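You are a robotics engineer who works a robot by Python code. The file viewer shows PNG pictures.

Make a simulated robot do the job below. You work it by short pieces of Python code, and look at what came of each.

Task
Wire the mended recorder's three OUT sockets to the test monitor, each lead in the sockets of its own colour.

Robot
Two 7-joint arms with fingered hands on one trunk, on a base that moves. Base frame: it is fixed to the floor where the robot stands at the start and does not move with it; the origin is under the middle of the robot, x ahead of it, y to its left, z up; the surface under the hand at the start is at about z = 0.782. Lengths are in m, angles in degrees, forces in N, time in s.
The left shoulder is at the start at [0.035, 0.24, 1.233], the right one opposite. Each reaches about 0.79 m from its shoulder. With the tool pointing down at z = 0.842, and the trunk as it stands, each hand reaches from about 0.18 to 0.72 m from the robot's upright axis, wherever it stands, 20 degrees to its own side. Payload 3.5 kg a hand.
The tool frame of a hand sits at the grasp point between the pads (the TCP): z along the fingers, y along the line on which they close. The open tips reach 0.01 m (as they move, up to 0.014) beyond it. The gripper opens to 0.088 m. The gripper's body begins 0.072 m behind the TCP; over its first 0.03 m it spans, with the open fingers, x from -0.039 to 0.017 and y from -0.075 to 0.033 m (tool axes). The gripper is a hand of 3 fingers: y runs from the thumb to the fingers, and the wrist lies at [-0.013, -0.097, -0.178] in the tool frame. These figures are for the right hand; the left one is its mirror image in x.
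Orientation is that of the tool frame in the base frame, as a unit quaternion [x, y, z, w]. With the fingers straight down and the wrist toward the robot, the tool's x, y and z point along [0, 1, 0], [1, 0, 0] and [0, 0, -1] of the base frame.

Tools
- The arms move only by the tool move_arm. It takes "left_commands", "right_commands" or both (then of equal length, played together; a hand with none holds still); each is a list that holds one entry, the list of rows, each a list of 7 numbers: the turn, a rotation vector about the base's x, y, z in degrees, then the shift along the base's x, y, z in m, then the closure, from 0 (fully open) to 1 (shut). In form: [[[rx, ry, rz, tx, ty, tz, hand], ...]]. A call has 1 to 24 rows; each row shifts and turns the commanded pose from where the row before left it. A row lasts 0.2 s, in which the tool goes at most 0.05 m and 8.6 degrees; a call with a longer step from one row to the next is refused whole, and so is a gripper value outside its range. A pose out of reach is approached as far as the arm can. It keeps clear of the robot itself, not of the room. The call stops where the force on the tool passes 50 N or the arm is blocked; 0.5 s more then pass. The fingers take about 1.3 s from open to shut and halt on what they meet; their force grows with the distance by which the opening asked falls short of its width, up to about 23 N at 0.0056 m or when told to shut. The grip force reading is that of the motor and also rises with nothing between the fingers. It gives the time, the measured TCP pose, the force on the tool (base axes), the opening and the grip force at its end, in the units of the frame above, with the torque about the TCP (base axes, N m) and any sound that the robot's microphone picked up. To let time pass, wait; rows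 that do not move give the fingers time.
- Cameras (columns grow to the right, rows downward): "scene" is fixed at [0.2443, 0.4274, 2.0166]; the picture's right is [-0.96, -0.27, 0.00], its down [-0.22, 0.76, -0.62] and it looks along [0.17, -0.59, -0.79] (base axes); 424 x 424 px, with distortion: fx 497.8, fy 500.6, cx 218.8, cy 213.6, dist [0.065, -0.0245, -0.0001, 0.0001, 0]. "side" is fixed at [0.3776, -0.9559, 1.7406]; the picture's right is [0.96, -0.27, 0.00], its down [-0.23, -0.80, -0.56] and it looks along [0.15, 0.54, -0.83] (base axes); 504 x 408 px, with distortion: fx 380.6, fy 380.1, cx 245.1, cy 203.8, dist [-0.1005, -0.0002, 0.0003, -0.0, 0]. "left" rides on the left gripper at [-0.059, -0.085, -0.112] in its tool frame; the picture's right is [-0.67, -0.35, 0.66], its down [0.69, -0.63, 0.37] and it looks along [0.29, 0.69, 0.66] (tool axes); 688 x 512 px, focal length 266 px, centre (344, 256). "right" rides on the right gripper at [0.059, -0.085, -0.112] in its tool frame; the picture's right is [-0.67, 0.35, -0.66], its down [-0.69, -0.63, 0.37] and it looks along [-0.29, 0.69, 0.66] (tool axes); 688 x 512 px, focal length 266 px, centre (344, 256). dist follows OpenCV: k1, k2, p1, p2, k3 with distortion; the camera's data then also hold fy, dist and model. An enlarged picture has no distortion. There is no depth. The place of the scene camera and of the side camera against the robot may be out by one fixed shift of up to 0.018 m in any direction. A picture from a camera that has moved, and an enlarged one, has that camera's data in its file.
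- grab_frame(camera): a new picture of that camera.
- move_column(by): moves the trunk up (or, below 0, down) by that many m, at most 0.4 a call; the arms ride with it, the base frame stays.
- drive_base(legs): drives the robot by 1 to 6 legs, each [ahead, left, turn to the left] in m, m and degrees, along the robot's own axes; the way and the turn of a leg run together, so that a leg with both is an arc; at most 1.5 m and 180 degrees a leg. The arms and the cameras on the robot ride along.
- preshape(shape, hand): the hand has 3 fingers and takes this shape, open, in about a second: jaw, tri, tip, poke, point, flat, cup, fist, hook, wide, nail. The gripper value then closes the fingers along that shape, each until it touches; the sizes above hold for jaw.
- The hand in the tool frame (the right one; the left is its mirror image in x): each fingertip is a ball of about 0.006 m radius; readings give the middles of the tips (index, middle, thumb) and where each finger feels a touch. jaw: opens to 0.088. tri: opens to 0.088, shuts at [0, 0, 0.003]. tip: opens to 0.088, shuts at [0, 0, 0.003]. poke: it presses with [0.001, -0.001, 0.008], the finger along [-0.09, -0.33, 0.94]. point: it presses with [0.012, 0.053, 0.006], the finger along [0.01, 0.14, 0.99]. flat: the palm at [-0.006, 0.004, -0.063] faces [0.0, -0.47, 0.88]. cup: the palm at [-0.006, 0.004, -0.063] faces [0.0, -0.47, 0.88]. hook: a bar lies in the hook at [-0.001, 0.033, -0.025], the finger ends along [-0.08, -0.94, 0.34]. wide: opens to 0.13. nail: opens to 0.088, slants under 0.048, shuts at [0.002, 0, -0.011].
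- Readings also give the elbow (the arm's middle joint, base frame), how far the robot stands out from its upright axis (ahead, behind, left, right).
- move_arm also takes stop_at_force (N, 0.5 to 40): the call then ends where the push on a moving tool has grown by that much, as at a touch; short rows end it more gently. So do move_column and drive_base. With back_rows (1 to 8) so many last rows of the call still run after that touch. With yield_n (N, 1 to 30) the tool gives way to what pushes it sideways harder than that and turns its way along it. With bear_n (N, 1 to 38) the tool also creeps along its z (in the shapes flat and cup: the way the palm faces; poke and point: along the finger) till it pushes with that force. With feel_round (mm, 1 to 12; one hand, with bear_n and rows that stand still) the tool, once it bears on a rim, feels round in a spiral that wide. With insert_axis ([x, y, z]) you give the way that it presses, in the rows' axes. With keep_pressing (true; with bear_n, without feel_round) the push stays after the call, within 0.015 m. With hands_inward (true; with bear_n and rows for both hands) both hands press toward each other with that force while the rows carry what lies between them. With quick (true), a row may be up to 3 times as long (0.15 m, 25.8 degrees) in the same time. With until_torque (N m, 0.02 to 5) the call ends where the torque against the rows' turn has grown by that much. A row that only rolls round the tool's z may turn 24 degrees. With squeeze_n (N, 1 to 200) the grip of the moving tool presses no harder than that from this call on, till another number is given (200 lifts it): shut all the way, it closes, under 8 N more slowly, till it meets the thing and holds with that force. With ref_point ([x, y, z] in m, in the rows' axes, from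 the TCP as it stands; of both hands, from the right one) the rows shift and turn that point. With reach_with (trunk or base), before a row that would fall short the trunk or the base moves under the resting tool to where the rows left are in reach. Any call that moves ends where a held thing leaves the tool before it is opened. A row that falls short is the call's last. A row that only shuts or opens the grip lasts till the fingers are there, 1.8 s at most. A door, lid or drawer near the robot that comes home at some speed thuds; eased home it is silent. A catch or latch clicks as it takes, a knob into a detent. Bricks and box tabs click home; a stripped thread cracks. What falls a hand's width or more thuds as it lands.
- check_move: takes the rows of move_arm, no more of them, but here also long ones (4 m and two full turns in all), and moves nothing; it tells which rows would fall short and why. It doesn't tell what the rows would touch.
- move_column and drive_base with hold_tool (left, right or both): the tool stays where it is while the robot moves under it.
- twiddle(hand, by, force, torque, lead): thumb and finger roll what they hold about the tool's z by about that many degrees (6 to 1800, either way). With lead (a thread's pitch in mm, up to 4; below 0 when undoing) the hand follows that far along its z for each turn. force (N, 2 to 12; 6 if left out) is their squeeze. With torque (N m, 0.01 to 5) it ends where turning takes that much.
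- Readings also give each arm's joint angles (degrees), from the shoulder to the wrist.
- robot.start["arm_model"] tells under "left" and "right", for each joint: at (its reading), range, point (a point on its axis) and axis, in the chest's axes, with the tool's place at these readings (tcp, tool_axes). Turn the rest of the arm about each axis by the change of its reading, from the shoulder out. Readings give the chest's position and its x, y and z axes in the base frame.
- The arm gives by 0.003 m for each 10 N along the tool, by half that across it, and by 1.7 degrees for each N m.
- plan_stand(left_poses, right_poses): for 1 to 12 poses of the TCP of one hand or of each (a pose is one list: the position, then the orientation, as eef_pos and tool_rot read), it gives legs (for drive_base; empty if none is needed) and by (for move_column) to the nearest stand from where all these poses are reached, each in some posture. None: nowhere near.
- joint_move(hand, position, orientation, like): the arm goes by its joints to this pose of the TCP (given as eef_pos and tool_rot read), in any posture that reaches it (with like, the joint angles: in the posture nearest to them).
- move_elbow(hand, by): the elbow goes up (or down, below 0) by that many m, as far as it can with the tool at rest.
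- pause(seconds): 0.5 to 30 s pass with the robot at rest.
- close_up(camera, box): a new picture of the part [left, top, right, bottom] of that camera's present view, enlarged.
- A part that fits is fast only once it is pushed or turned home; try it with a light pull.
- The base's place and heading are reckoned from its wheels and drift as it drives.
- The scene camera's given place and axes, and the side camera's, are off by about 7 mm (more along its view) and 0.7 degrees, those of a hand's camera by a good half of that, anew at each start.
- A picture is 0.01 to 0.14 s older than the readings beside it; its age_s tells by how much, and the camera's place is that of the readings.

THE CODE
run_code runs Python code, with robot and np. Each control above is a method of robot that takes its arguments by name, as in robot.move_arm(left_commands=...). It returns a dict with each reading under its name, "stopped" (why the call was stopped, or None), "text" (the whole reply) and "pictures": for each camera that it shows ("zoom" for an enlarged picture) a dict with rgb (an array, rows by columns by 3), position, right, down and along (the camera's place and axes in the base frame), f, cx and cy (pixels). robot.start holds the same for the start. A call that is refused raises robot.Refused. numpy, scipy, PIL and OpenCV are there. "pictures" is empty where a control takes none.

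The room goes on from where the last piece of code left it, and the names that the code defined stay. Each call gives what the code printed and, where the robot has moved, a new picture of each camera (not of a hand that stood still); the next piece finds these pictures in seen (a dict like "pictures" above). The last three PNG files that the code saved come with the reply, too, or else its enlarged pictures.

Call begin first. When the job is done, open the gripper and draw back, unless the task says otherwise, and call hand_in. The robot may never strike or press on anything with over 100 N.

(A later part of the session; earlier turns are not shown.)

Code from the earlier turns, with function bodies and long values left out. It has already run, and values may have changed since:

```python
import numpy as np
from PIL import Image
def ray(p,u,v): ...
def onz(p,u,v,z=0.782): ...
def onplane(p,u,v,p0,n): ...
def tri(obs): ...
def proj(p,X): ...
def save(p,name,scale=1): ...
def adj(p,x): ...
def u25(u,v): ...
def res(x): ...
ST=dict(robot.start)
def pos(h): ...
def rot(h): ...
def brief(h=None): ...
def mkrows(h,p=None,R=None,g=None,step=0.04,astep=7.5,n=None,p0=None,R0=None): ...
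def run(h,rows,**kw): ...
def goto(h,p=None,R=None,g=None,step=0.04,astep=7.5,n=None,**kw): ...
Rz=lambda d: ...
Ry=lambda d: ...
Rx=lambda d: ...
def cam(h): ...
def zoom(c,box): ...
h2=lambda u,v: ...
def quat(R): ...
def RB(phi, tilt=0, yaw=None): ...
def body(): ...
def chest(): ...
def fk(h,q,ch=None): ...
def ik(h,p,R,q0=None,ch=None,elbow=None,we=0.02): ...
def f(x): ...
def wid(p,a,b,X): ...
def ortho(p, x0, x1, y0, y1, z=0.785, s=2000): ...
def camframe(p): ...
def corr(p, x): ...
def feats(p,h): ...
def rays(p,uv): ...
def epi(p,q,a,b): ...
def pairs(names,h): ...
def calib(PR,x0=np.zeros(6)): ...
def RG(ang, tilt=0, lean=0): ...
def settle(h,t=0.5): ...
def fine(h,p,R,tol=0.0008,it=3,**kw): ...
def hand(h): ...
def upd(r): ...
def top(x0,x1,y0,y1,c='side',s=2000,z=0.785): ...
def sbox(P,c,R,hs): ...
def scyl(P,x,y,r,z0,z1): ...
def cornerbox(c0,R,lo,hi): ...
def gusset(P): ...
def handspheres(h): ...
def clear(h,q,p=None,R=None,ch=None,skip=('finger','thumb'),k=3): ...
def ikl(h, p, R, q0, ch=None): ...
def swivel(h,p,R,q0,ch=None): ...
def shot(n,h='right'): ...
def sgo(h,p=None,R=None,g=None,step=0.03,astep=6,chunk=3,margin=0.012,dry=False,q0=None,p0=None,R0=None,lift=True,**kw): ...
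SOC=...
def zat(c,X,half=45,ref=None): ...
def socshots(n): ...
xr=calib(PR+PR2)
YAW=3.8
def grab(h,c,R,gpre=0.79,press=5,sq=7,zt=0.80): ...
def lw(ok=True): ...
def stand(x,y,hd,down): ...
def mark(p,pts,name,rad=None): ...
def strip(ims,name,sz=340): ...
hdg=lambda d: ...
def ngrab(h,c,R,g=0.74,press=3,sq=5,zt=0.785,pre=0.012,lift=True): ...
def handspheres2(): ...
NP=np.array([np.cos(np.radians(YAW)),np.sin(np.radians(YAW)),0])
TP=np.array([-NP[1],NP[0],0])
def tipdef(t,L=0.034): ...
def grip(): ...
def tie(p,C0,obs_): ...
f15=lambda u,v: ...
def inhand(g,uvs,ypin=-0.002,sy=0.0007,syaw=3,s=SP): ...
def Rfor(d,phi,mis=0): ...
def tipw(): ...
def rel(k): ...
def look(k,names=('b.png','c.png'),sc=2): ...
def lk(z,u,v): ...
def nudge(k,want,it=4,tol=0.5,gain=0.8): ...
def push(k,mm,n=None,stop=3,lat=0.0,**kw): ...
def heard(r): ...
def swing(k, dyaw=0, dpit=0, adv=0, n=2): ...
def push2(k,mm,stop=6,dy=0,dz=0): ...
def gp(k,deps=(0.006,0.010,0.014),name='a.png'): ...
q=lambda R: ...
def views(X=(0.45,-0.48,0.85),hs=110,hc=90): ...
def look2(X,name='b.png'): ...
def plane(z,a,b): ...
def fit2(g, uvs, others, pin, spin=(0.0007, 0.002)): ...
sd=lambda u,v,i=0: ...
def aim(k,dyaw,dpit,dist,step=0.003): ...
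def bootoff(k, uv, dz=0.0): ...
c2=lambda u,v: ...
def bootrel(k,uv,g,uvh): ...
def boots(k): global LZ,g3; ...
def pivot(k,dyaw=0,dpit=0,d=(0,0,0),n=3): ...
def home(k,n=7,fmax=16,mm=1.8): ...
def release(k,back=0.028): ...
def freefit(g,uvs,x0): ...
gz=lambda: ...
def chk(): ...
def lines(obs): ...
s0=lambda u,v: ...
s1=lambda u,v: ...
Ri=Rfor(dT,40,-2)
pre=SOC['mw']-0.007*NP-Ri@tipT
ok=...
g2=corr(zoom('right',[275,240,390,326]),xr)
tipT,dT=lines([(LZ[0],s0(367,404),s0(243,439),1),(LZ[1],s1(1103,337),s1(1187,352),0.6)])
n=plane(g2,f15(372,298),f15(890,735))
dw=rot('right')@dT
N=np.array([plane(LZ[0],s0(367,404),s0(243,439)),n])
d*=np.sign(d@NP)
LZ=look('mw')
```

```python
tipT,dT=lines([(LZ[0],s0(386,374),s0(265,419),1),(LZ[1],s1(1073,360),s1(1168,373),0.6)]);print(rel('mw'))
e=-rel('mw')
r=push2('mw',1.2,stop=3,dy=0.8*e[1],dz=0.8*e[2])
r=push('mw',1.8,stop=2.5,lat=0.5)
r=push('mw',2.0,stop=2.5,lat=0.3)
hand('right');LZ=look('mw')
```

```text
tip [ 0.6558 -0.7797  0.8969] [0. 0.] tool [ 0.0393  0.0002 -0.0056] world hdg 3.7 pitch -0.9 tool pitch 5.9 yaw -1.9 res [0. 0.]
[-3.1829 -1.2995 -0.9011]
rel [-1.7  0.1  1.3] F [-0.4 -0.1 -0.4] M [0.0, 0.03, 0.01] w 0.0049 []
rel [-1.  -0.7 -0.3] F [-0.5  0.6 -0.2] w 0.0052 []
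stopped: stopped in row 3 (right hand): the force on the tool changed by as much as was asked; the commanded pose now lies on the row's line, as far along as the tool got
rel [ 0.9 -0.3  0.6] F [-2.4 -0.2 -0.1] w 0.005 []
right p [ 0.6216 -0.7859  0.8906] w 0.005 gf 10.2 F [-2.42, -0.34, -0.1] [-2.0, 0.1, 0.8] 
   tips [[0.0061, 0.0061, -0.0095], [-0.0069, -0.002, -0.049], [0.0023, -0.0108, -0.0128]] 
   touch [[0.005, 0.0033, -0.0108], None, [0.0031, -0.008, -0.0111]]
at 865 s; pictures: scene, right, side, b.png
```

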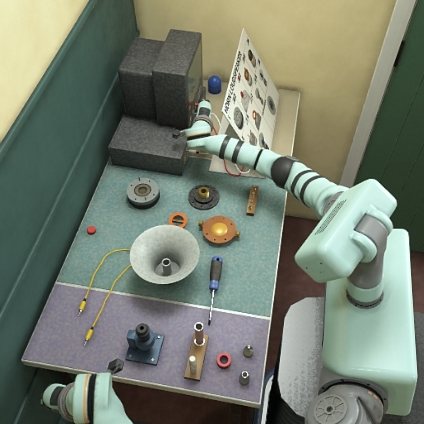

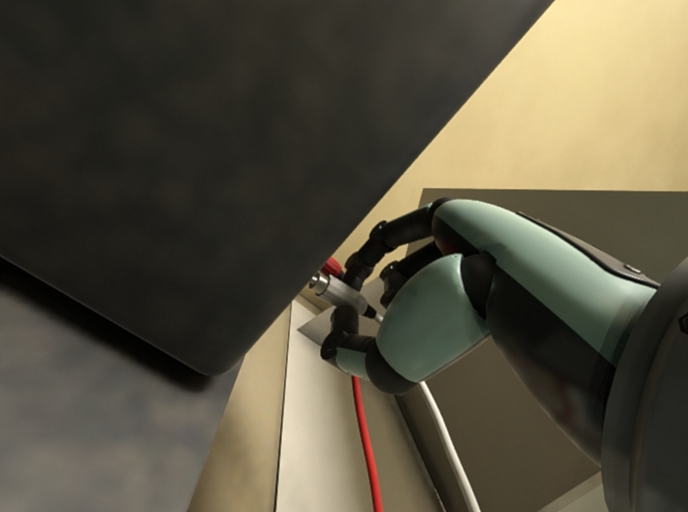

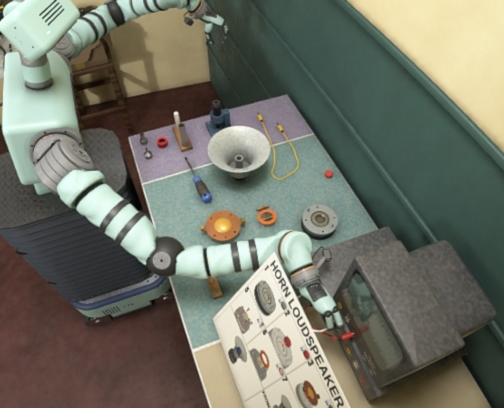

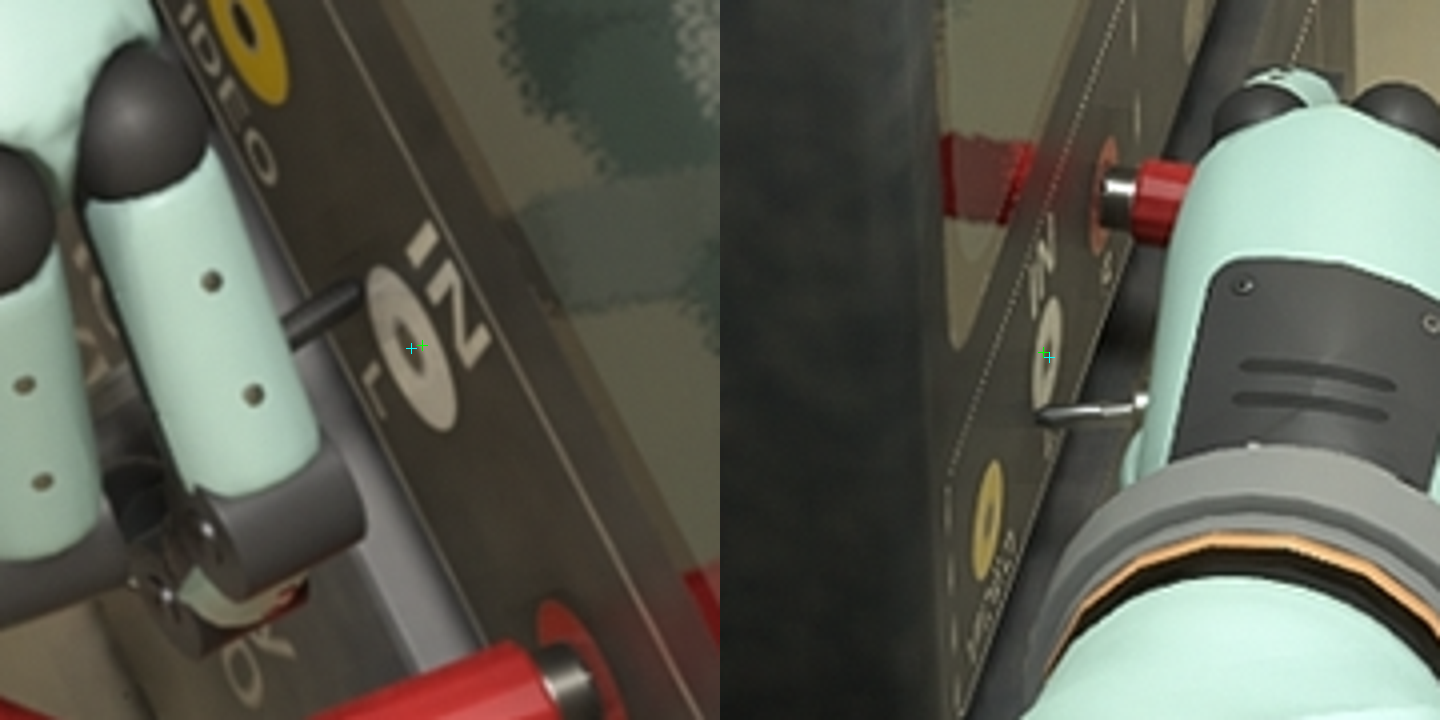

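```python
r=push2('mw',-4.5,stop=20)
run('right',[[0,0,0,0,0,0,1.0]]*4,squeeze_n=7.5);settle('right');hand('right')
g2=corr(zoom('right',[275,240,390,326]),xr);Image.fromarray(g2['rgb']).resize((1032,768),Image.BICUBIC).save('a.png')
LZ=look('mw')
```

```text
rel [-0.8  0.5 -0.2] F [-0.2 -0.1 -0.1] M [0.01, 0.0, 0.0] w 0.0054 []
right p [ 0.6199 -0.7852  0.8898] w 0.0053 gf 7.3 F [-0.03, 0.1, -0.51] [-0.5, -0.1, 0.2] 
   tips [[0.0032, 0.0069, -0.0101], [-0.0069, -0.002, -0.049], [0.0054, -0.0113, -0.0123]] 
   touch [[0.0029, 0.004, -0.0094], None, [0.0043, -0.0083, -0.0106]]
at 869 s; pictures: scene, side, a.png, b.png
```

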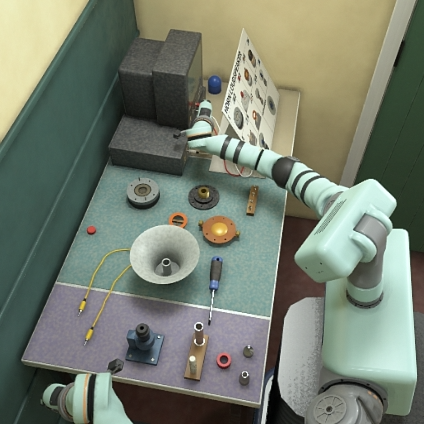

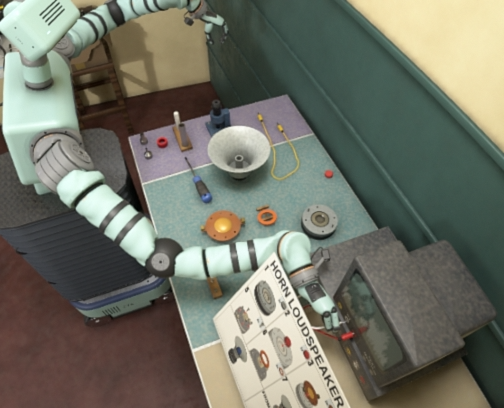

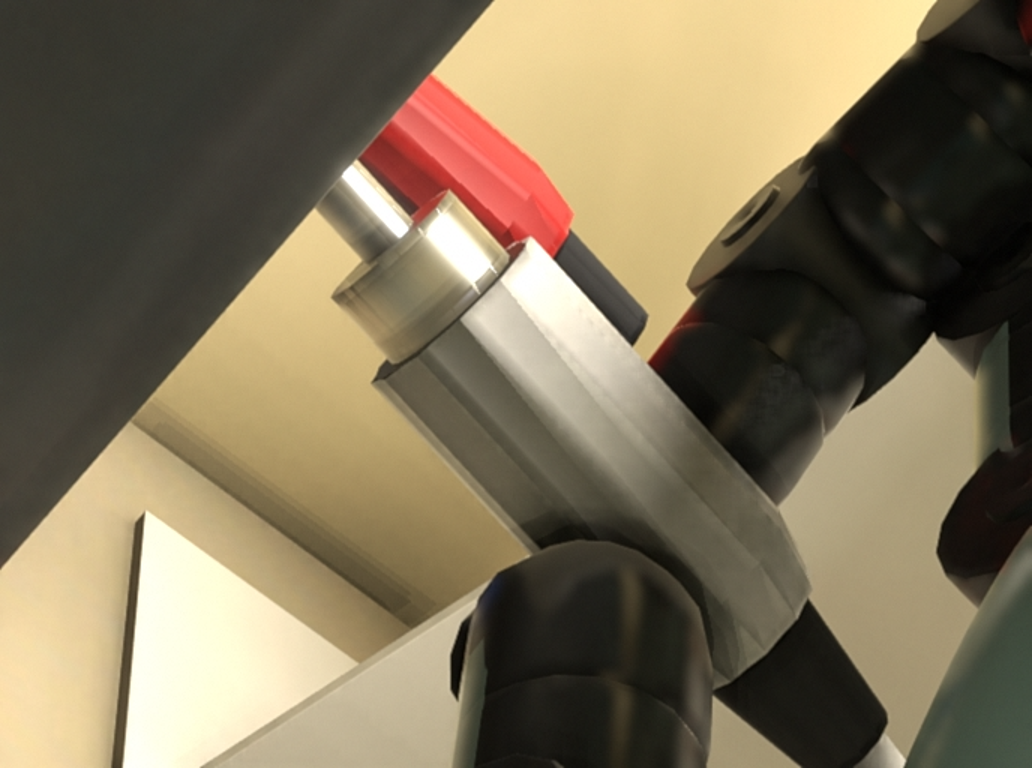

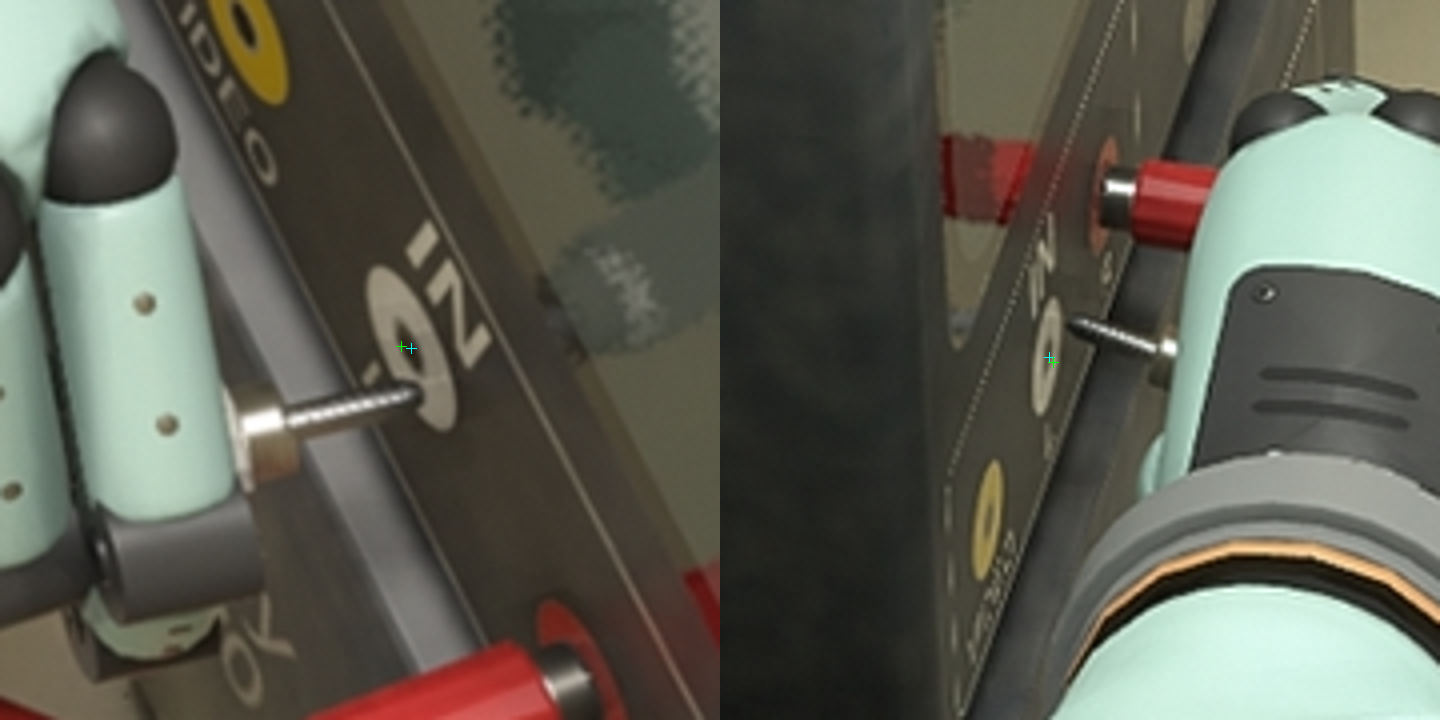

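```python
tipT,dT=lines([(LZ[0],s0(425,393),s0(287,419),1),(LZ[1],s1(1068,323),s1(1158,348),0.6)]);print(rel('mw'))
dw=rot('right')@dT;dy=YAW-hdg(dw);dp=-np.degrees(np.arcsin(dw[2]));print(dy,dp)
aim('mw',0.6*dy,0.5*dp,4)
nudge('mw',[-3,0,0],gain=0.55,it=2,tol=0.7);hand('right')
LZ=look('mw')
```

```text
tip [ 0.6575 -0.7832  0.9002] [0. 0.] tool [ 0.0384  0.0061 -0.0043] world hdg -5.7 pitch 0.5 tool pitch 10.9 yaw 6.2 res [0. 0.]
[-1.7035 -4.8514  2.4559]
9.45150426683987 -0.5290738774707182
right at [ 0.6161 -0.7844  0.8893] q [ 36.  60.  -4.  64.   8. -88. 112.] el [0.2722, -0.5606, 0.9547] worst (0.017, 'fore', 'board') now (0.017, 'fore', 'board')
[-5.4425 -0.1129  1.6257]
    [-3.8327 -0.0194 -0.1743]
right p [ 0.6178 -0.7842  0.8873] w 0.0049 gf 7.4 F [-0.28, 0.1, -0.65] [-0.5, -0.1, 0.0] 
   tips [[0.0032, 0.0069, -0.0101], [-0.0069, -0.002, -0.049], [0.0019, -0.0106, -0.011]] 
   touch [[0.003, 0.0043, -0.0098], None, [0.0015, -0.007, -0.0109]]
at 872 s; pictures: scene, right, side, b.png
```

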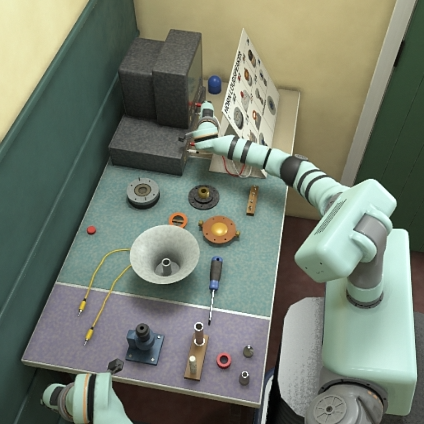

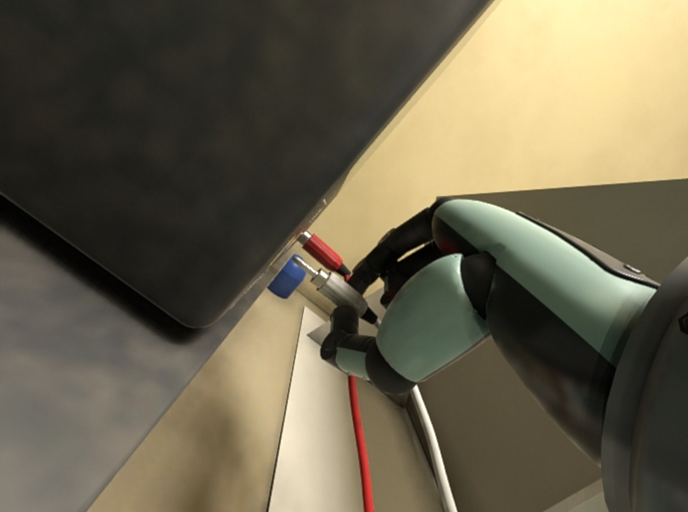

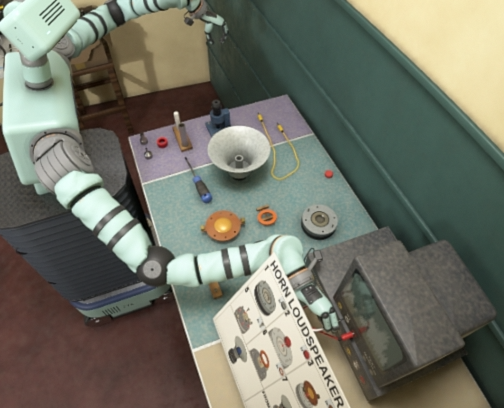

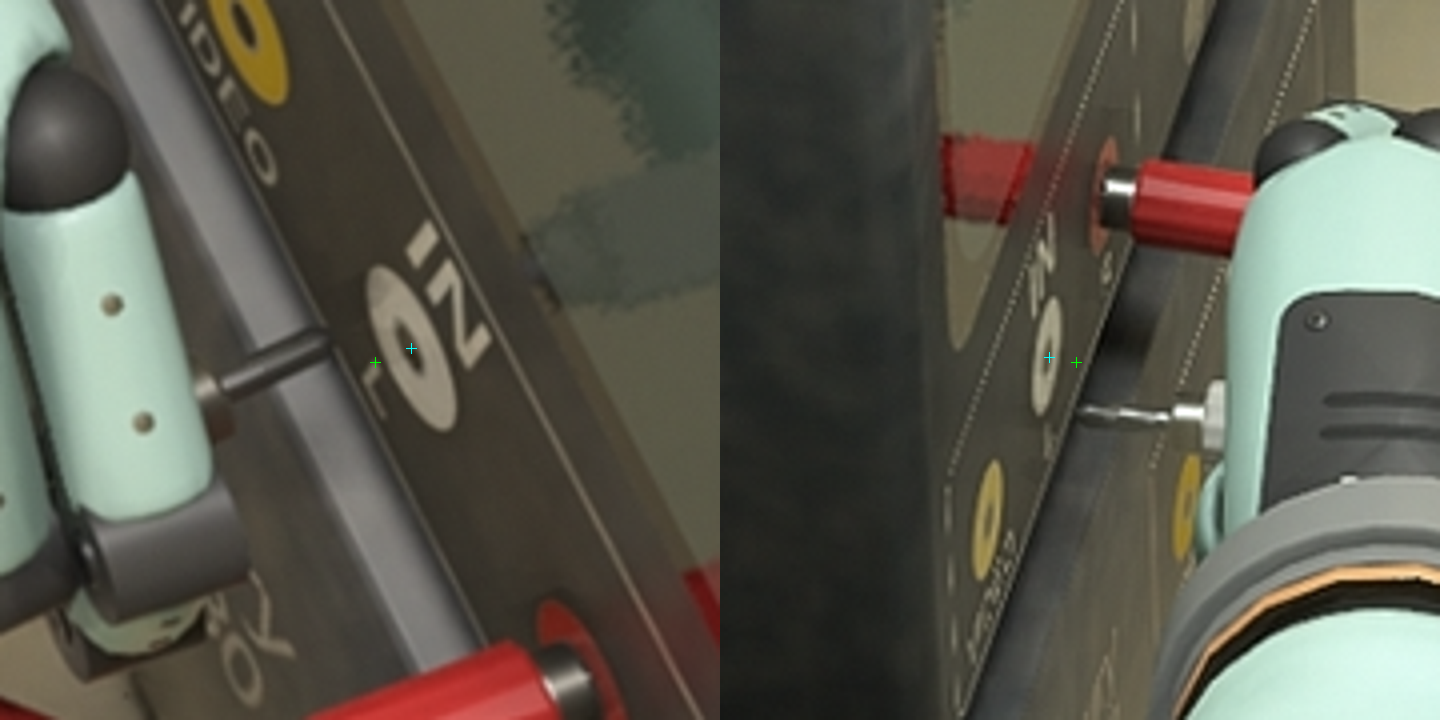

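```python
tipT,dT=lines([(LZ[0],s0(331,339),s0(220,388),1),(LZ[1],s1(1078,411),s1(1172,416),0.6)]);print(rel('mw'))
dw=rot('right')@dT;dy=YAW-hdg(dw);dp=-np.degrees(np.arcsin(dw[2]));print(dy,dp)
def state(): 
    t=ST['right_fingertips'];return np.array([t[0][0],t[2][0]])*1000
aim('mw',0.8*dy,0.6*dp,3.5);print(state())
nudge('mw',[-2.5,0,0],gain=0.55,it=2,tol=0.7);print(state())
LZ=look('mw')
```

```text
tip [ 0.6535 -0.7742  0.8929] [0.0001 0.0001] tool [ 0.0373 -0.0003 -0.0036] world hdg 7.4 pitch -3.8 tool pitch 9.3 yaw -2.0 res [-0.  0.]
[-5.1686  4.3349 -4.9129]
-3.5518787322585696 3.7700795161783116
right at [ 0.6189 -0.7859  0.8902] q [ 38.  58.  -4.  61.   5. -90. 115.] el [0.284, -0.551, 0.9542] worst (0.021, 'fore', 'board') now (0.024, 'fore', 'board')
[-3.752   0.7969 -0.8434]
[3.2 1.9]
    [-3.3595  0.6706 -0.3434]
    [-3.3529  0.7704 -0.3434]
[3.2 2. ]
at 876 s; pictures: scene, right, side, b.png
```

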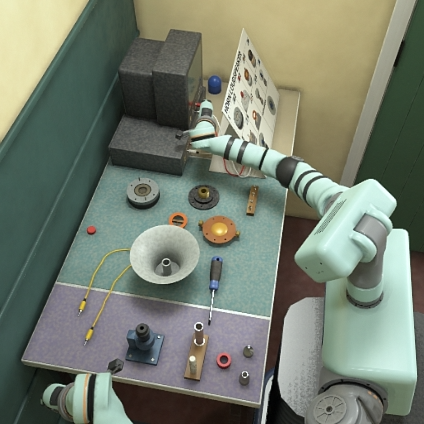

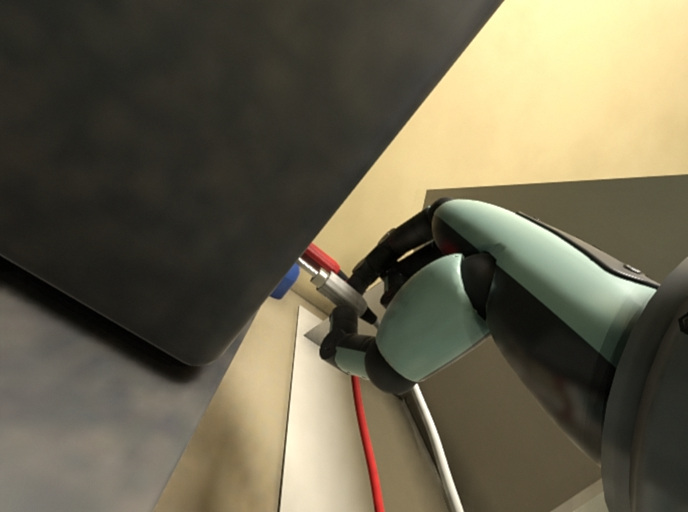

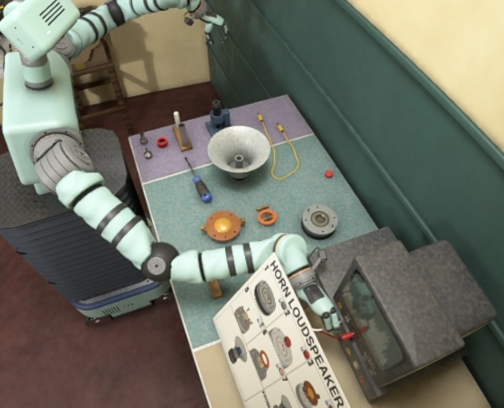

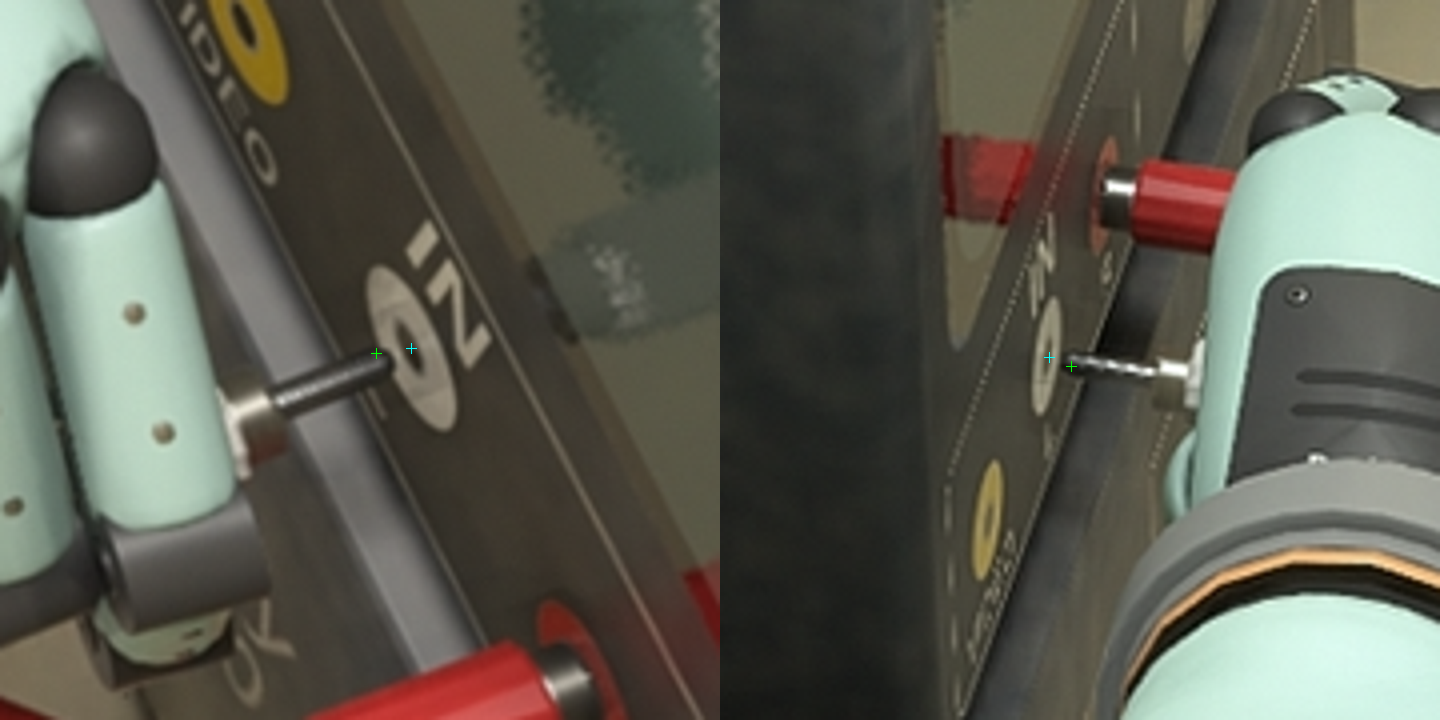

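```python
tipT,dT=lines([(LZ[0],s0(392,360),s0(272,406),1),(LZ[1],s1(1064,361),s1(1158,371),0.6)]);print(rel('mw'))
st0=state()
for i in range(3):
    r=push('mw',2.0,stop=2.5,lat=0.5 if i<2 else 0.2);print(state())
    if r['stopped'] or np.abs(state()-st0).max()>1.8: break
LZ=look('mw')
```

```text
tip [ 0.6568 -0.7787  0.8973] [0. 0.] tool [ 0.0384  0.0004 -0.0026] world hdg 4.5 pitch -2.4 tool pitch 9.7 yaw -2.8 res [0. 0.]
[-2.14   -0.3683 -0.4746]
rel [ 1.1 -2.1  0.4] F [-0.   0.2 -0.1] w 0.005 []
[3.2 2. ]
rel [ 1.8  0.7 -0.6] F [ 0.1 -0.1 -0.1] w 0.005 []
[3.2 2. ]
rel [ 4.7  0.3 -0.6] F [-2.8  0.2 -0.3] w 0.0049 []
[3.2 2. ]
at 880 s; pictures: scene, right, side, b.png
```

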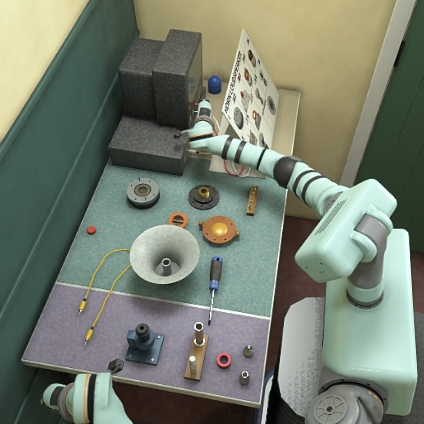

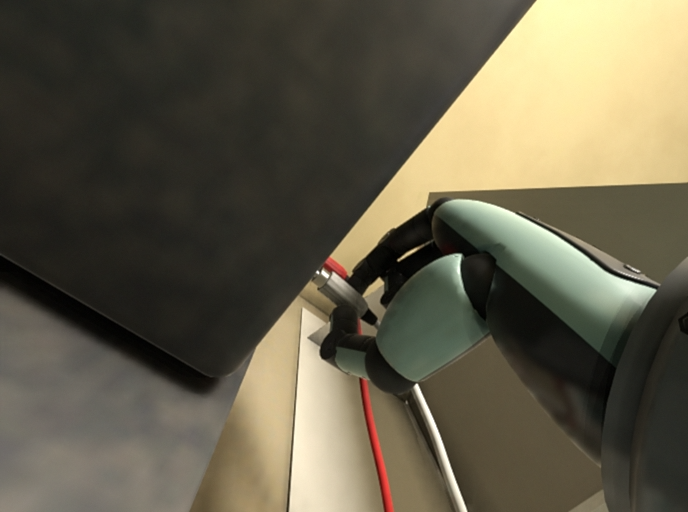

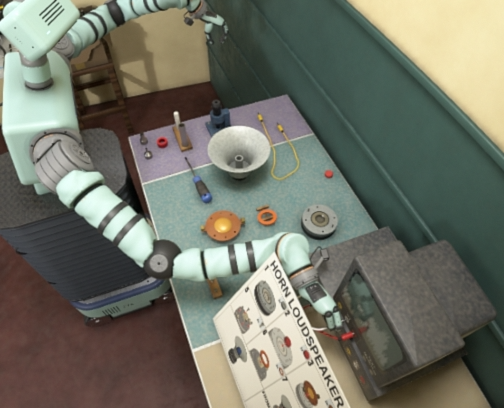

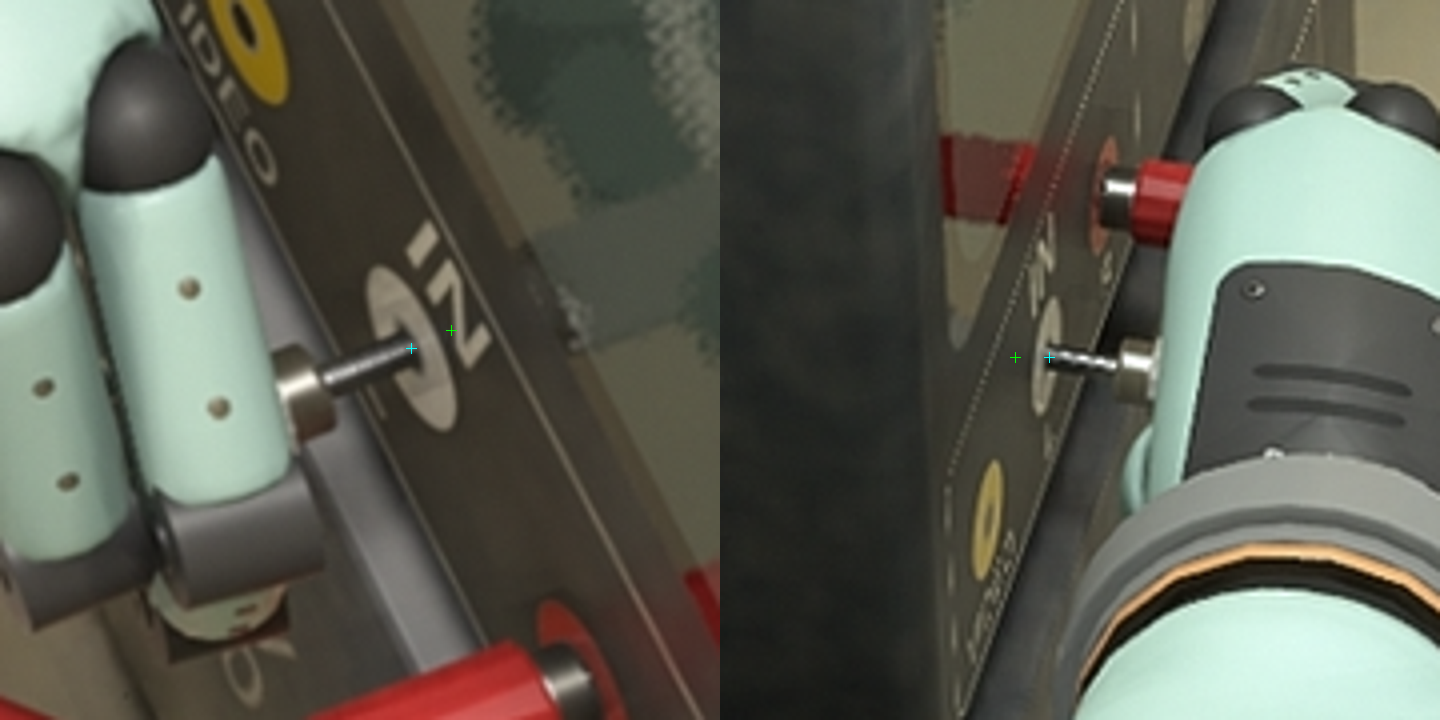

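```python
run('right',[[0,0,0,0,0,0,1.0]]*2,squeeze_n=14)
r=push2('mw',1.8,stop=5,dz=-0.3);hand('right')
run('right',[[0,0,0,0,0,0,1.0]]*2,squeeze_n=20);settle('right');hand('right')
if ST['right_grip_force']>16 and ST['right_width']>0.003: print(home('mw',n=8))
hand('right');LZ=look('mw')
print(clear('right',np.array(ST['right_joint angles'],float),pos('right'),rot('right'),skip=()))
```

```text
rel [ 5.4 -1.3 -1. ] F [-4.1 -0.8  0.2] M [0.03, -0.09, -0.02] w 0.0044 []
right p [ 0.6272 -0.7861  0.8899] w 0.0044 gf 14.3 F [-4.0, -1.09, 0.16] [-4.9, -1.1, 0.2] 
   tips [[0.0039, 0.0076, -0.0096], [-0.0069, -0.002, -0.049], [0.0015, -0.0111, -0.0115]] 
   touch [[0.0042, 0.0044, -0.0091], None, [0.0019, -0.0071, -0.0112]]
right p [ 0.6272 -0.7853  0.8895] w 0.0042 gf 19.5 F [-3.55, -0.41, -0.25] [-3.6, -0.4, 0.0] 
   tips [[0.0027, 0.007, -0.0096], [-0.0069, -0.002, -0.049], [0.0016, -0.0103, -0.012]] 
   touch [[0.0035, 0.0037, -0.0109], None, [0.0023, -0.0068, -0.0108]]
rel [ 7.1 -0.8 -0.4] F [-3.3  0.1 -0.1] M [0.02, -0.01, 0.04] w 0.0042 []
rel [ 9.4 -0.5 -0. ] F [-5.   0.   0.1] M [-0.01, -0.01, 0.01] w 0.0042 []
rel [10.  -3.  -0.5] F [-6.4  0.1 -0.4] M [-0.02, -0.05, 0.07] w 0.0042 []
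rel [12.  -1.4  0.8] F [-9.1 -0.1 -0.5] M [0.02, -0.07, 0.06] w 0.0042 []
rel [13.2 -1.   0.5] F [-11.6   0.2   0.7] M [-0.01, -0.09, 0.14] w 0.0042 []
rel [16.1  0.1  1. ] F [-8.2 -0.1 -0.1] M [0.0, -0.07, 0.05] w 0.0042 ['heard: snapclock: 891.4']
True
right p [ 0.6378 -0.7841  0.8918] w 0.0042 gf 19.6 F [-8.13, -0.66, -0.06] [-8.6, -0.9, -0.6] 
   tips [[0.0027, 0.007, -0.0096], [-0.0069, -0.002, -0.049], [0.0005, -0.0096, -0.0119]] 
   touch [[0.0029, 0.0046, -0.0113], None, [0.002, -0.0065, -0.012]]
[(0.011, 'thumb', 'rec'), (0.012, 'thumb', 'mon'), (0.028, 'fore', 'board')]
at 891 s; pictures: scene, right, side, b.png
```

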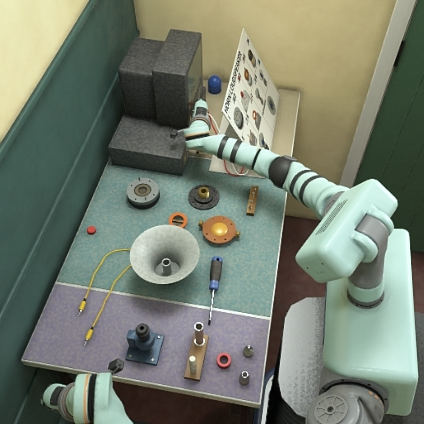

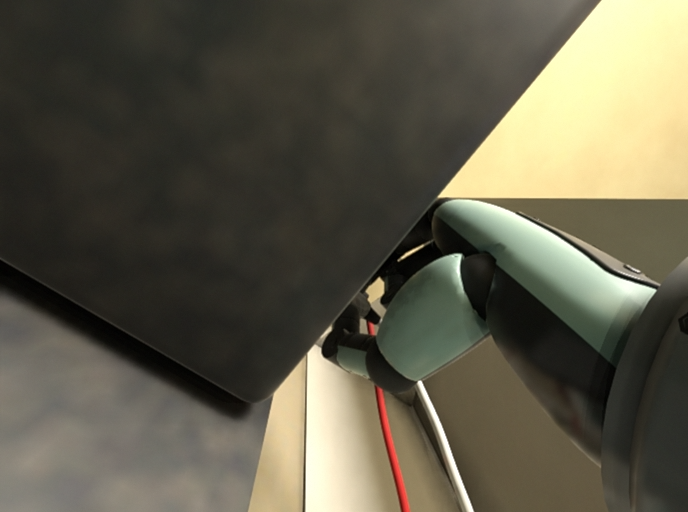

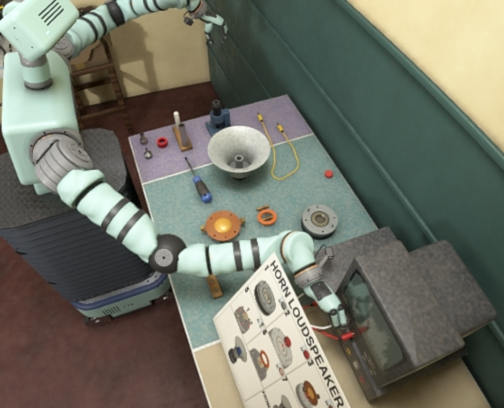

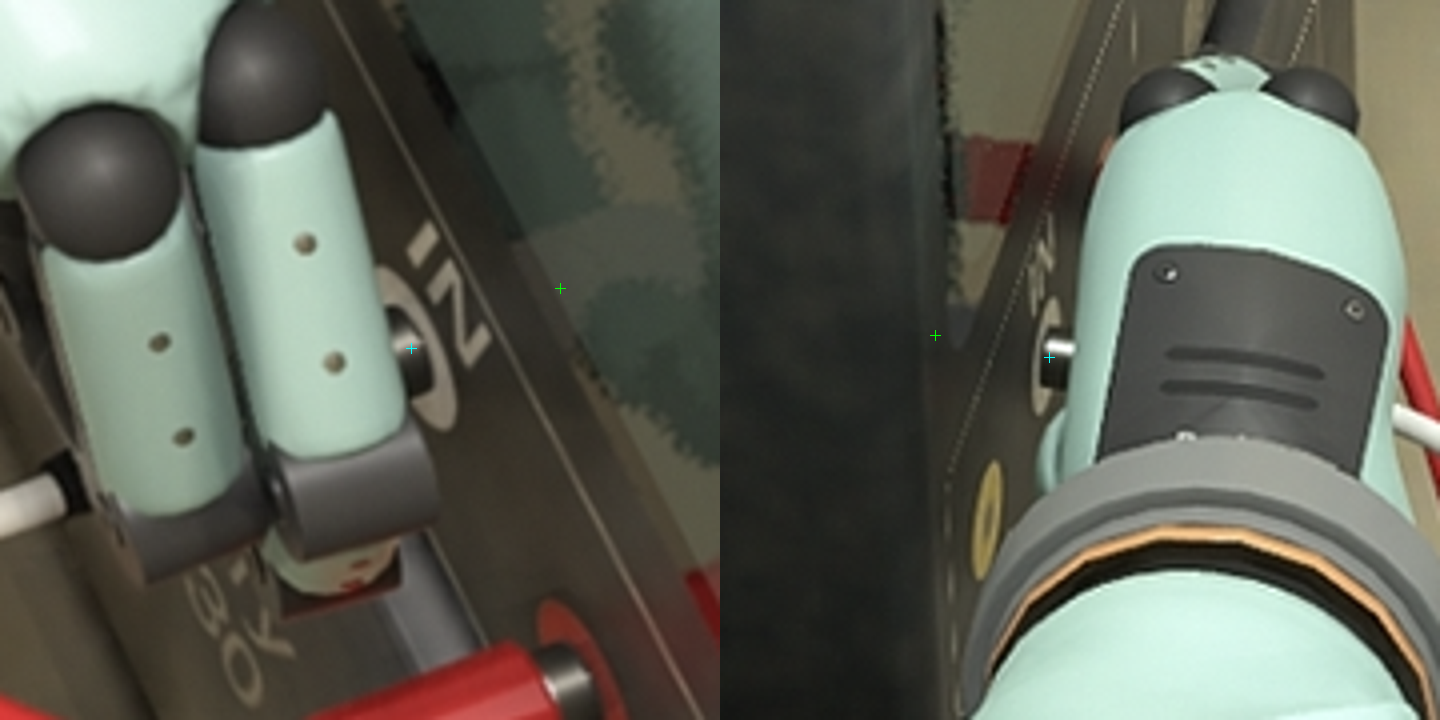

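```python
ok=release('mw')
R0=rot('right');p0=pos('right')
if ok: ok=sgo('right',p0+0.05*TP+[0,0,0.03],R0,step=0.014,lift=False,margin=0.005,stop_at_force=4)
if ok: ok=sgo('right',[0.625,-0.62,0.985],R0,step=0.02,lift=False,margin=0.006,stop_at_force=5)
hand('right');LZ=look('mw',names=('a.png',));views((0.52,-0.66,0.85),90,75)
```

```text
rel [16.1  0.1  1. ] F [-8.3 -0.1 -0.2] M [0.05, -0.05, 0.04] w 0.0042 []
rel [15.5  0.3  0.4] F [-5.6 -0.1  0.5] M [-0.03, 0.0, 0.04] w 0.0043 []
rel [15.   0.4  0.4] F [-2.6 -0.2  0.4] M [0.01, -0.02, 0.01] w 0.0043 []
rel [13.8 -0.3  0.1] F [ 1.1 -0.1  1.1] M [0.0, 0.03, -0.03] w 0.0043 []
right p [ 0.6368 -0.7858  0.8893] w 0.0219 gf 0.0 F [-0.37, -0.2, 0.58] [0.8, -1.0, 0.6] 
   tips [[0.0023, 0.0176, -0.0109], [-0.0067, -0.0027, -0.0404], [0.0014, -0.0175, -0.0111]] 
   touch None
right at [ 0.6307 -0.7698  0.9108] q [ 41.  57.  -2.  63.   5. -93. 113.] el [0.2954, -0.5461, 0.9539] worst (0.02, 'palm', 'mon') now (0.024, 'palm', 'mon')
right at [ 0.6259 -0.7184  0.9423] q [  40.   53.    1.   76.    8. -107.  112.] el [0.2963, -0.5342, 0.9443] worst (0.025, 'palm', 'mon') now (0.045, 'palm', 'mon')
right at [ 0.6244 -0.6209  0.9847] q [  46.   43.    3.   88.    6. -126.  110.] el [0.323, -0.4848, 0.921] worst (0.045, 'palm', 'board') now (0.062, 'upper', 'strip')
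right p [ 0.6244 -0.6209  0.9847] w 0.0219 gf 0.2 F None [-0.9, 0.1, -0.8] 
   tips [[0.0023, 0.0176, -0.0109], [-0.0067, -0.0027, -0.0404], [0.0014, -0.0175, -0.0111]] 
   touch None
at 909 s; pictures: scene, right, side, a.png, b.png
```

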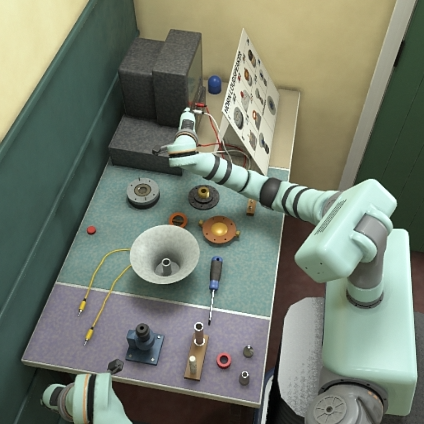

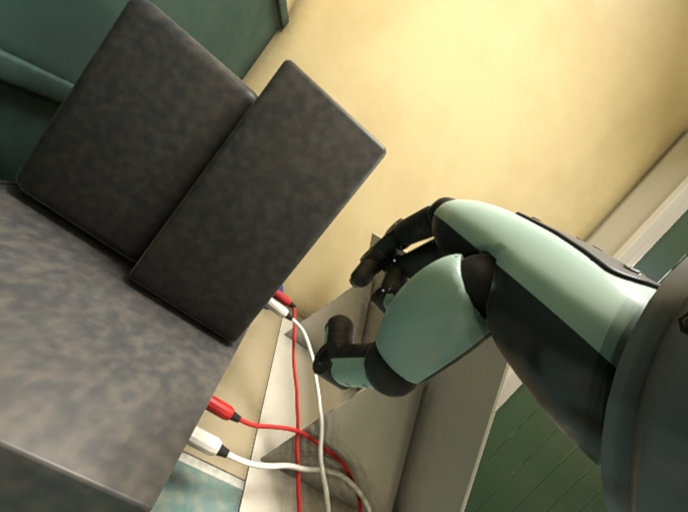

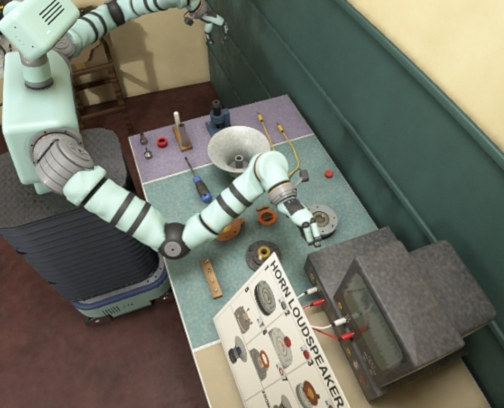

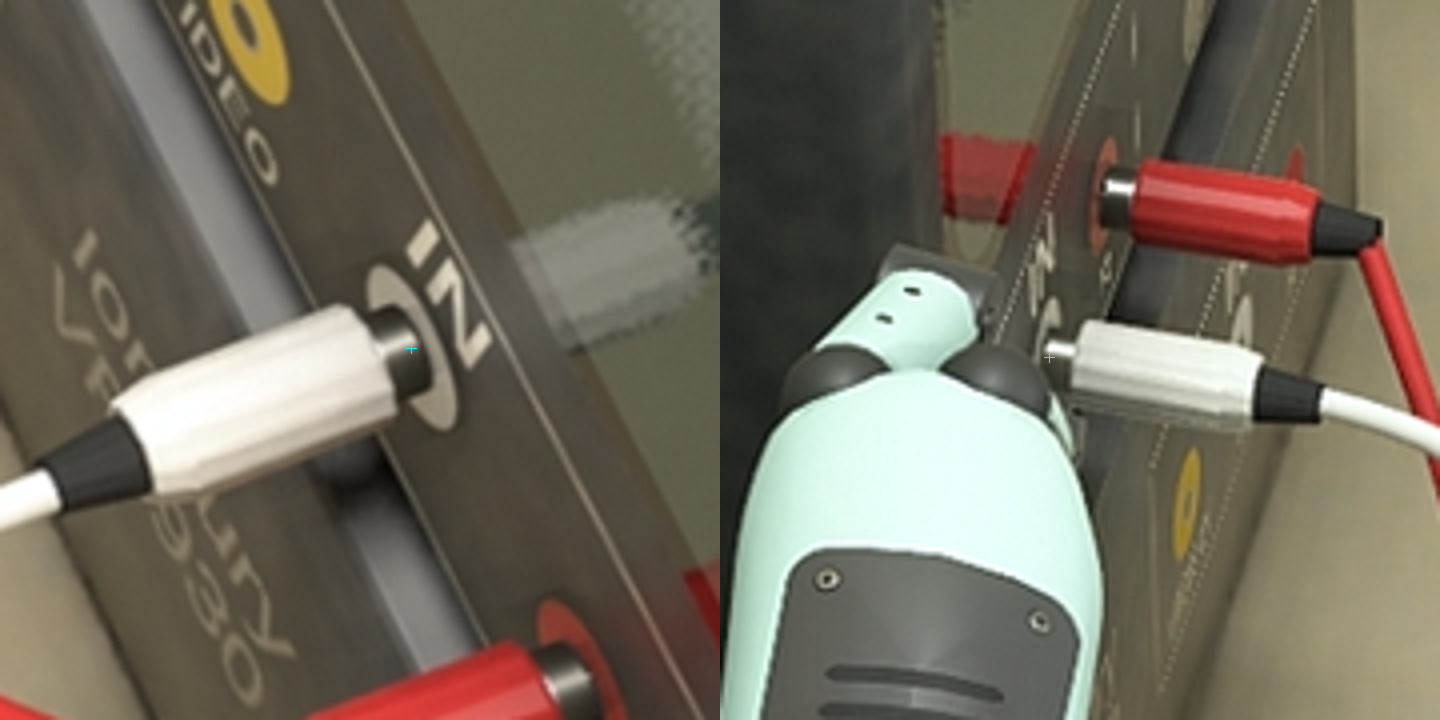

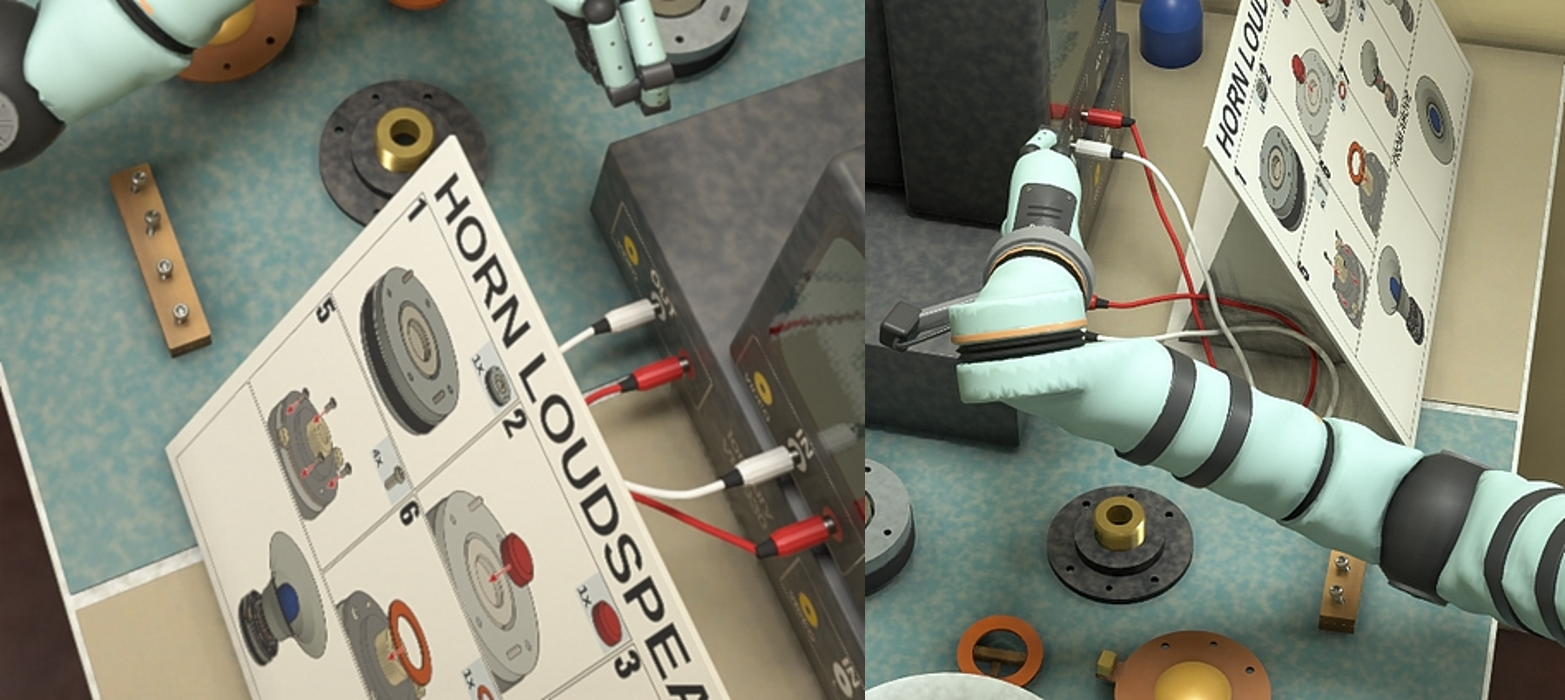

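```python
upd(robot.move_elbow(hand='right',by=0.06));print(ST['right_elbow'],ST['right_joint angles'])
ok=sgo('right',[0.64,-0.50,1.0],RG(30),step=0.03)
top(0.50,0.88,-0.62,0.08,'scene',s=1800).save('a.png')
top(0.50,0.88,-0.62,0.08,'side',s=1800).save('b.png')
```

```text
[0.3158, -0.5404, 0.9799] [48.8, 60.3, -17.5, 88.6, 39.4, -142.1, 138.4]
HALT before [ 0.64 -0.5   1.  ] (0.103, 'upper', 'strip') ik 0.0669 [  63.   43.    7.   86.   87. -164.  136.]
at 912 s; pictures: scene, right, side, a.png, b.png
```

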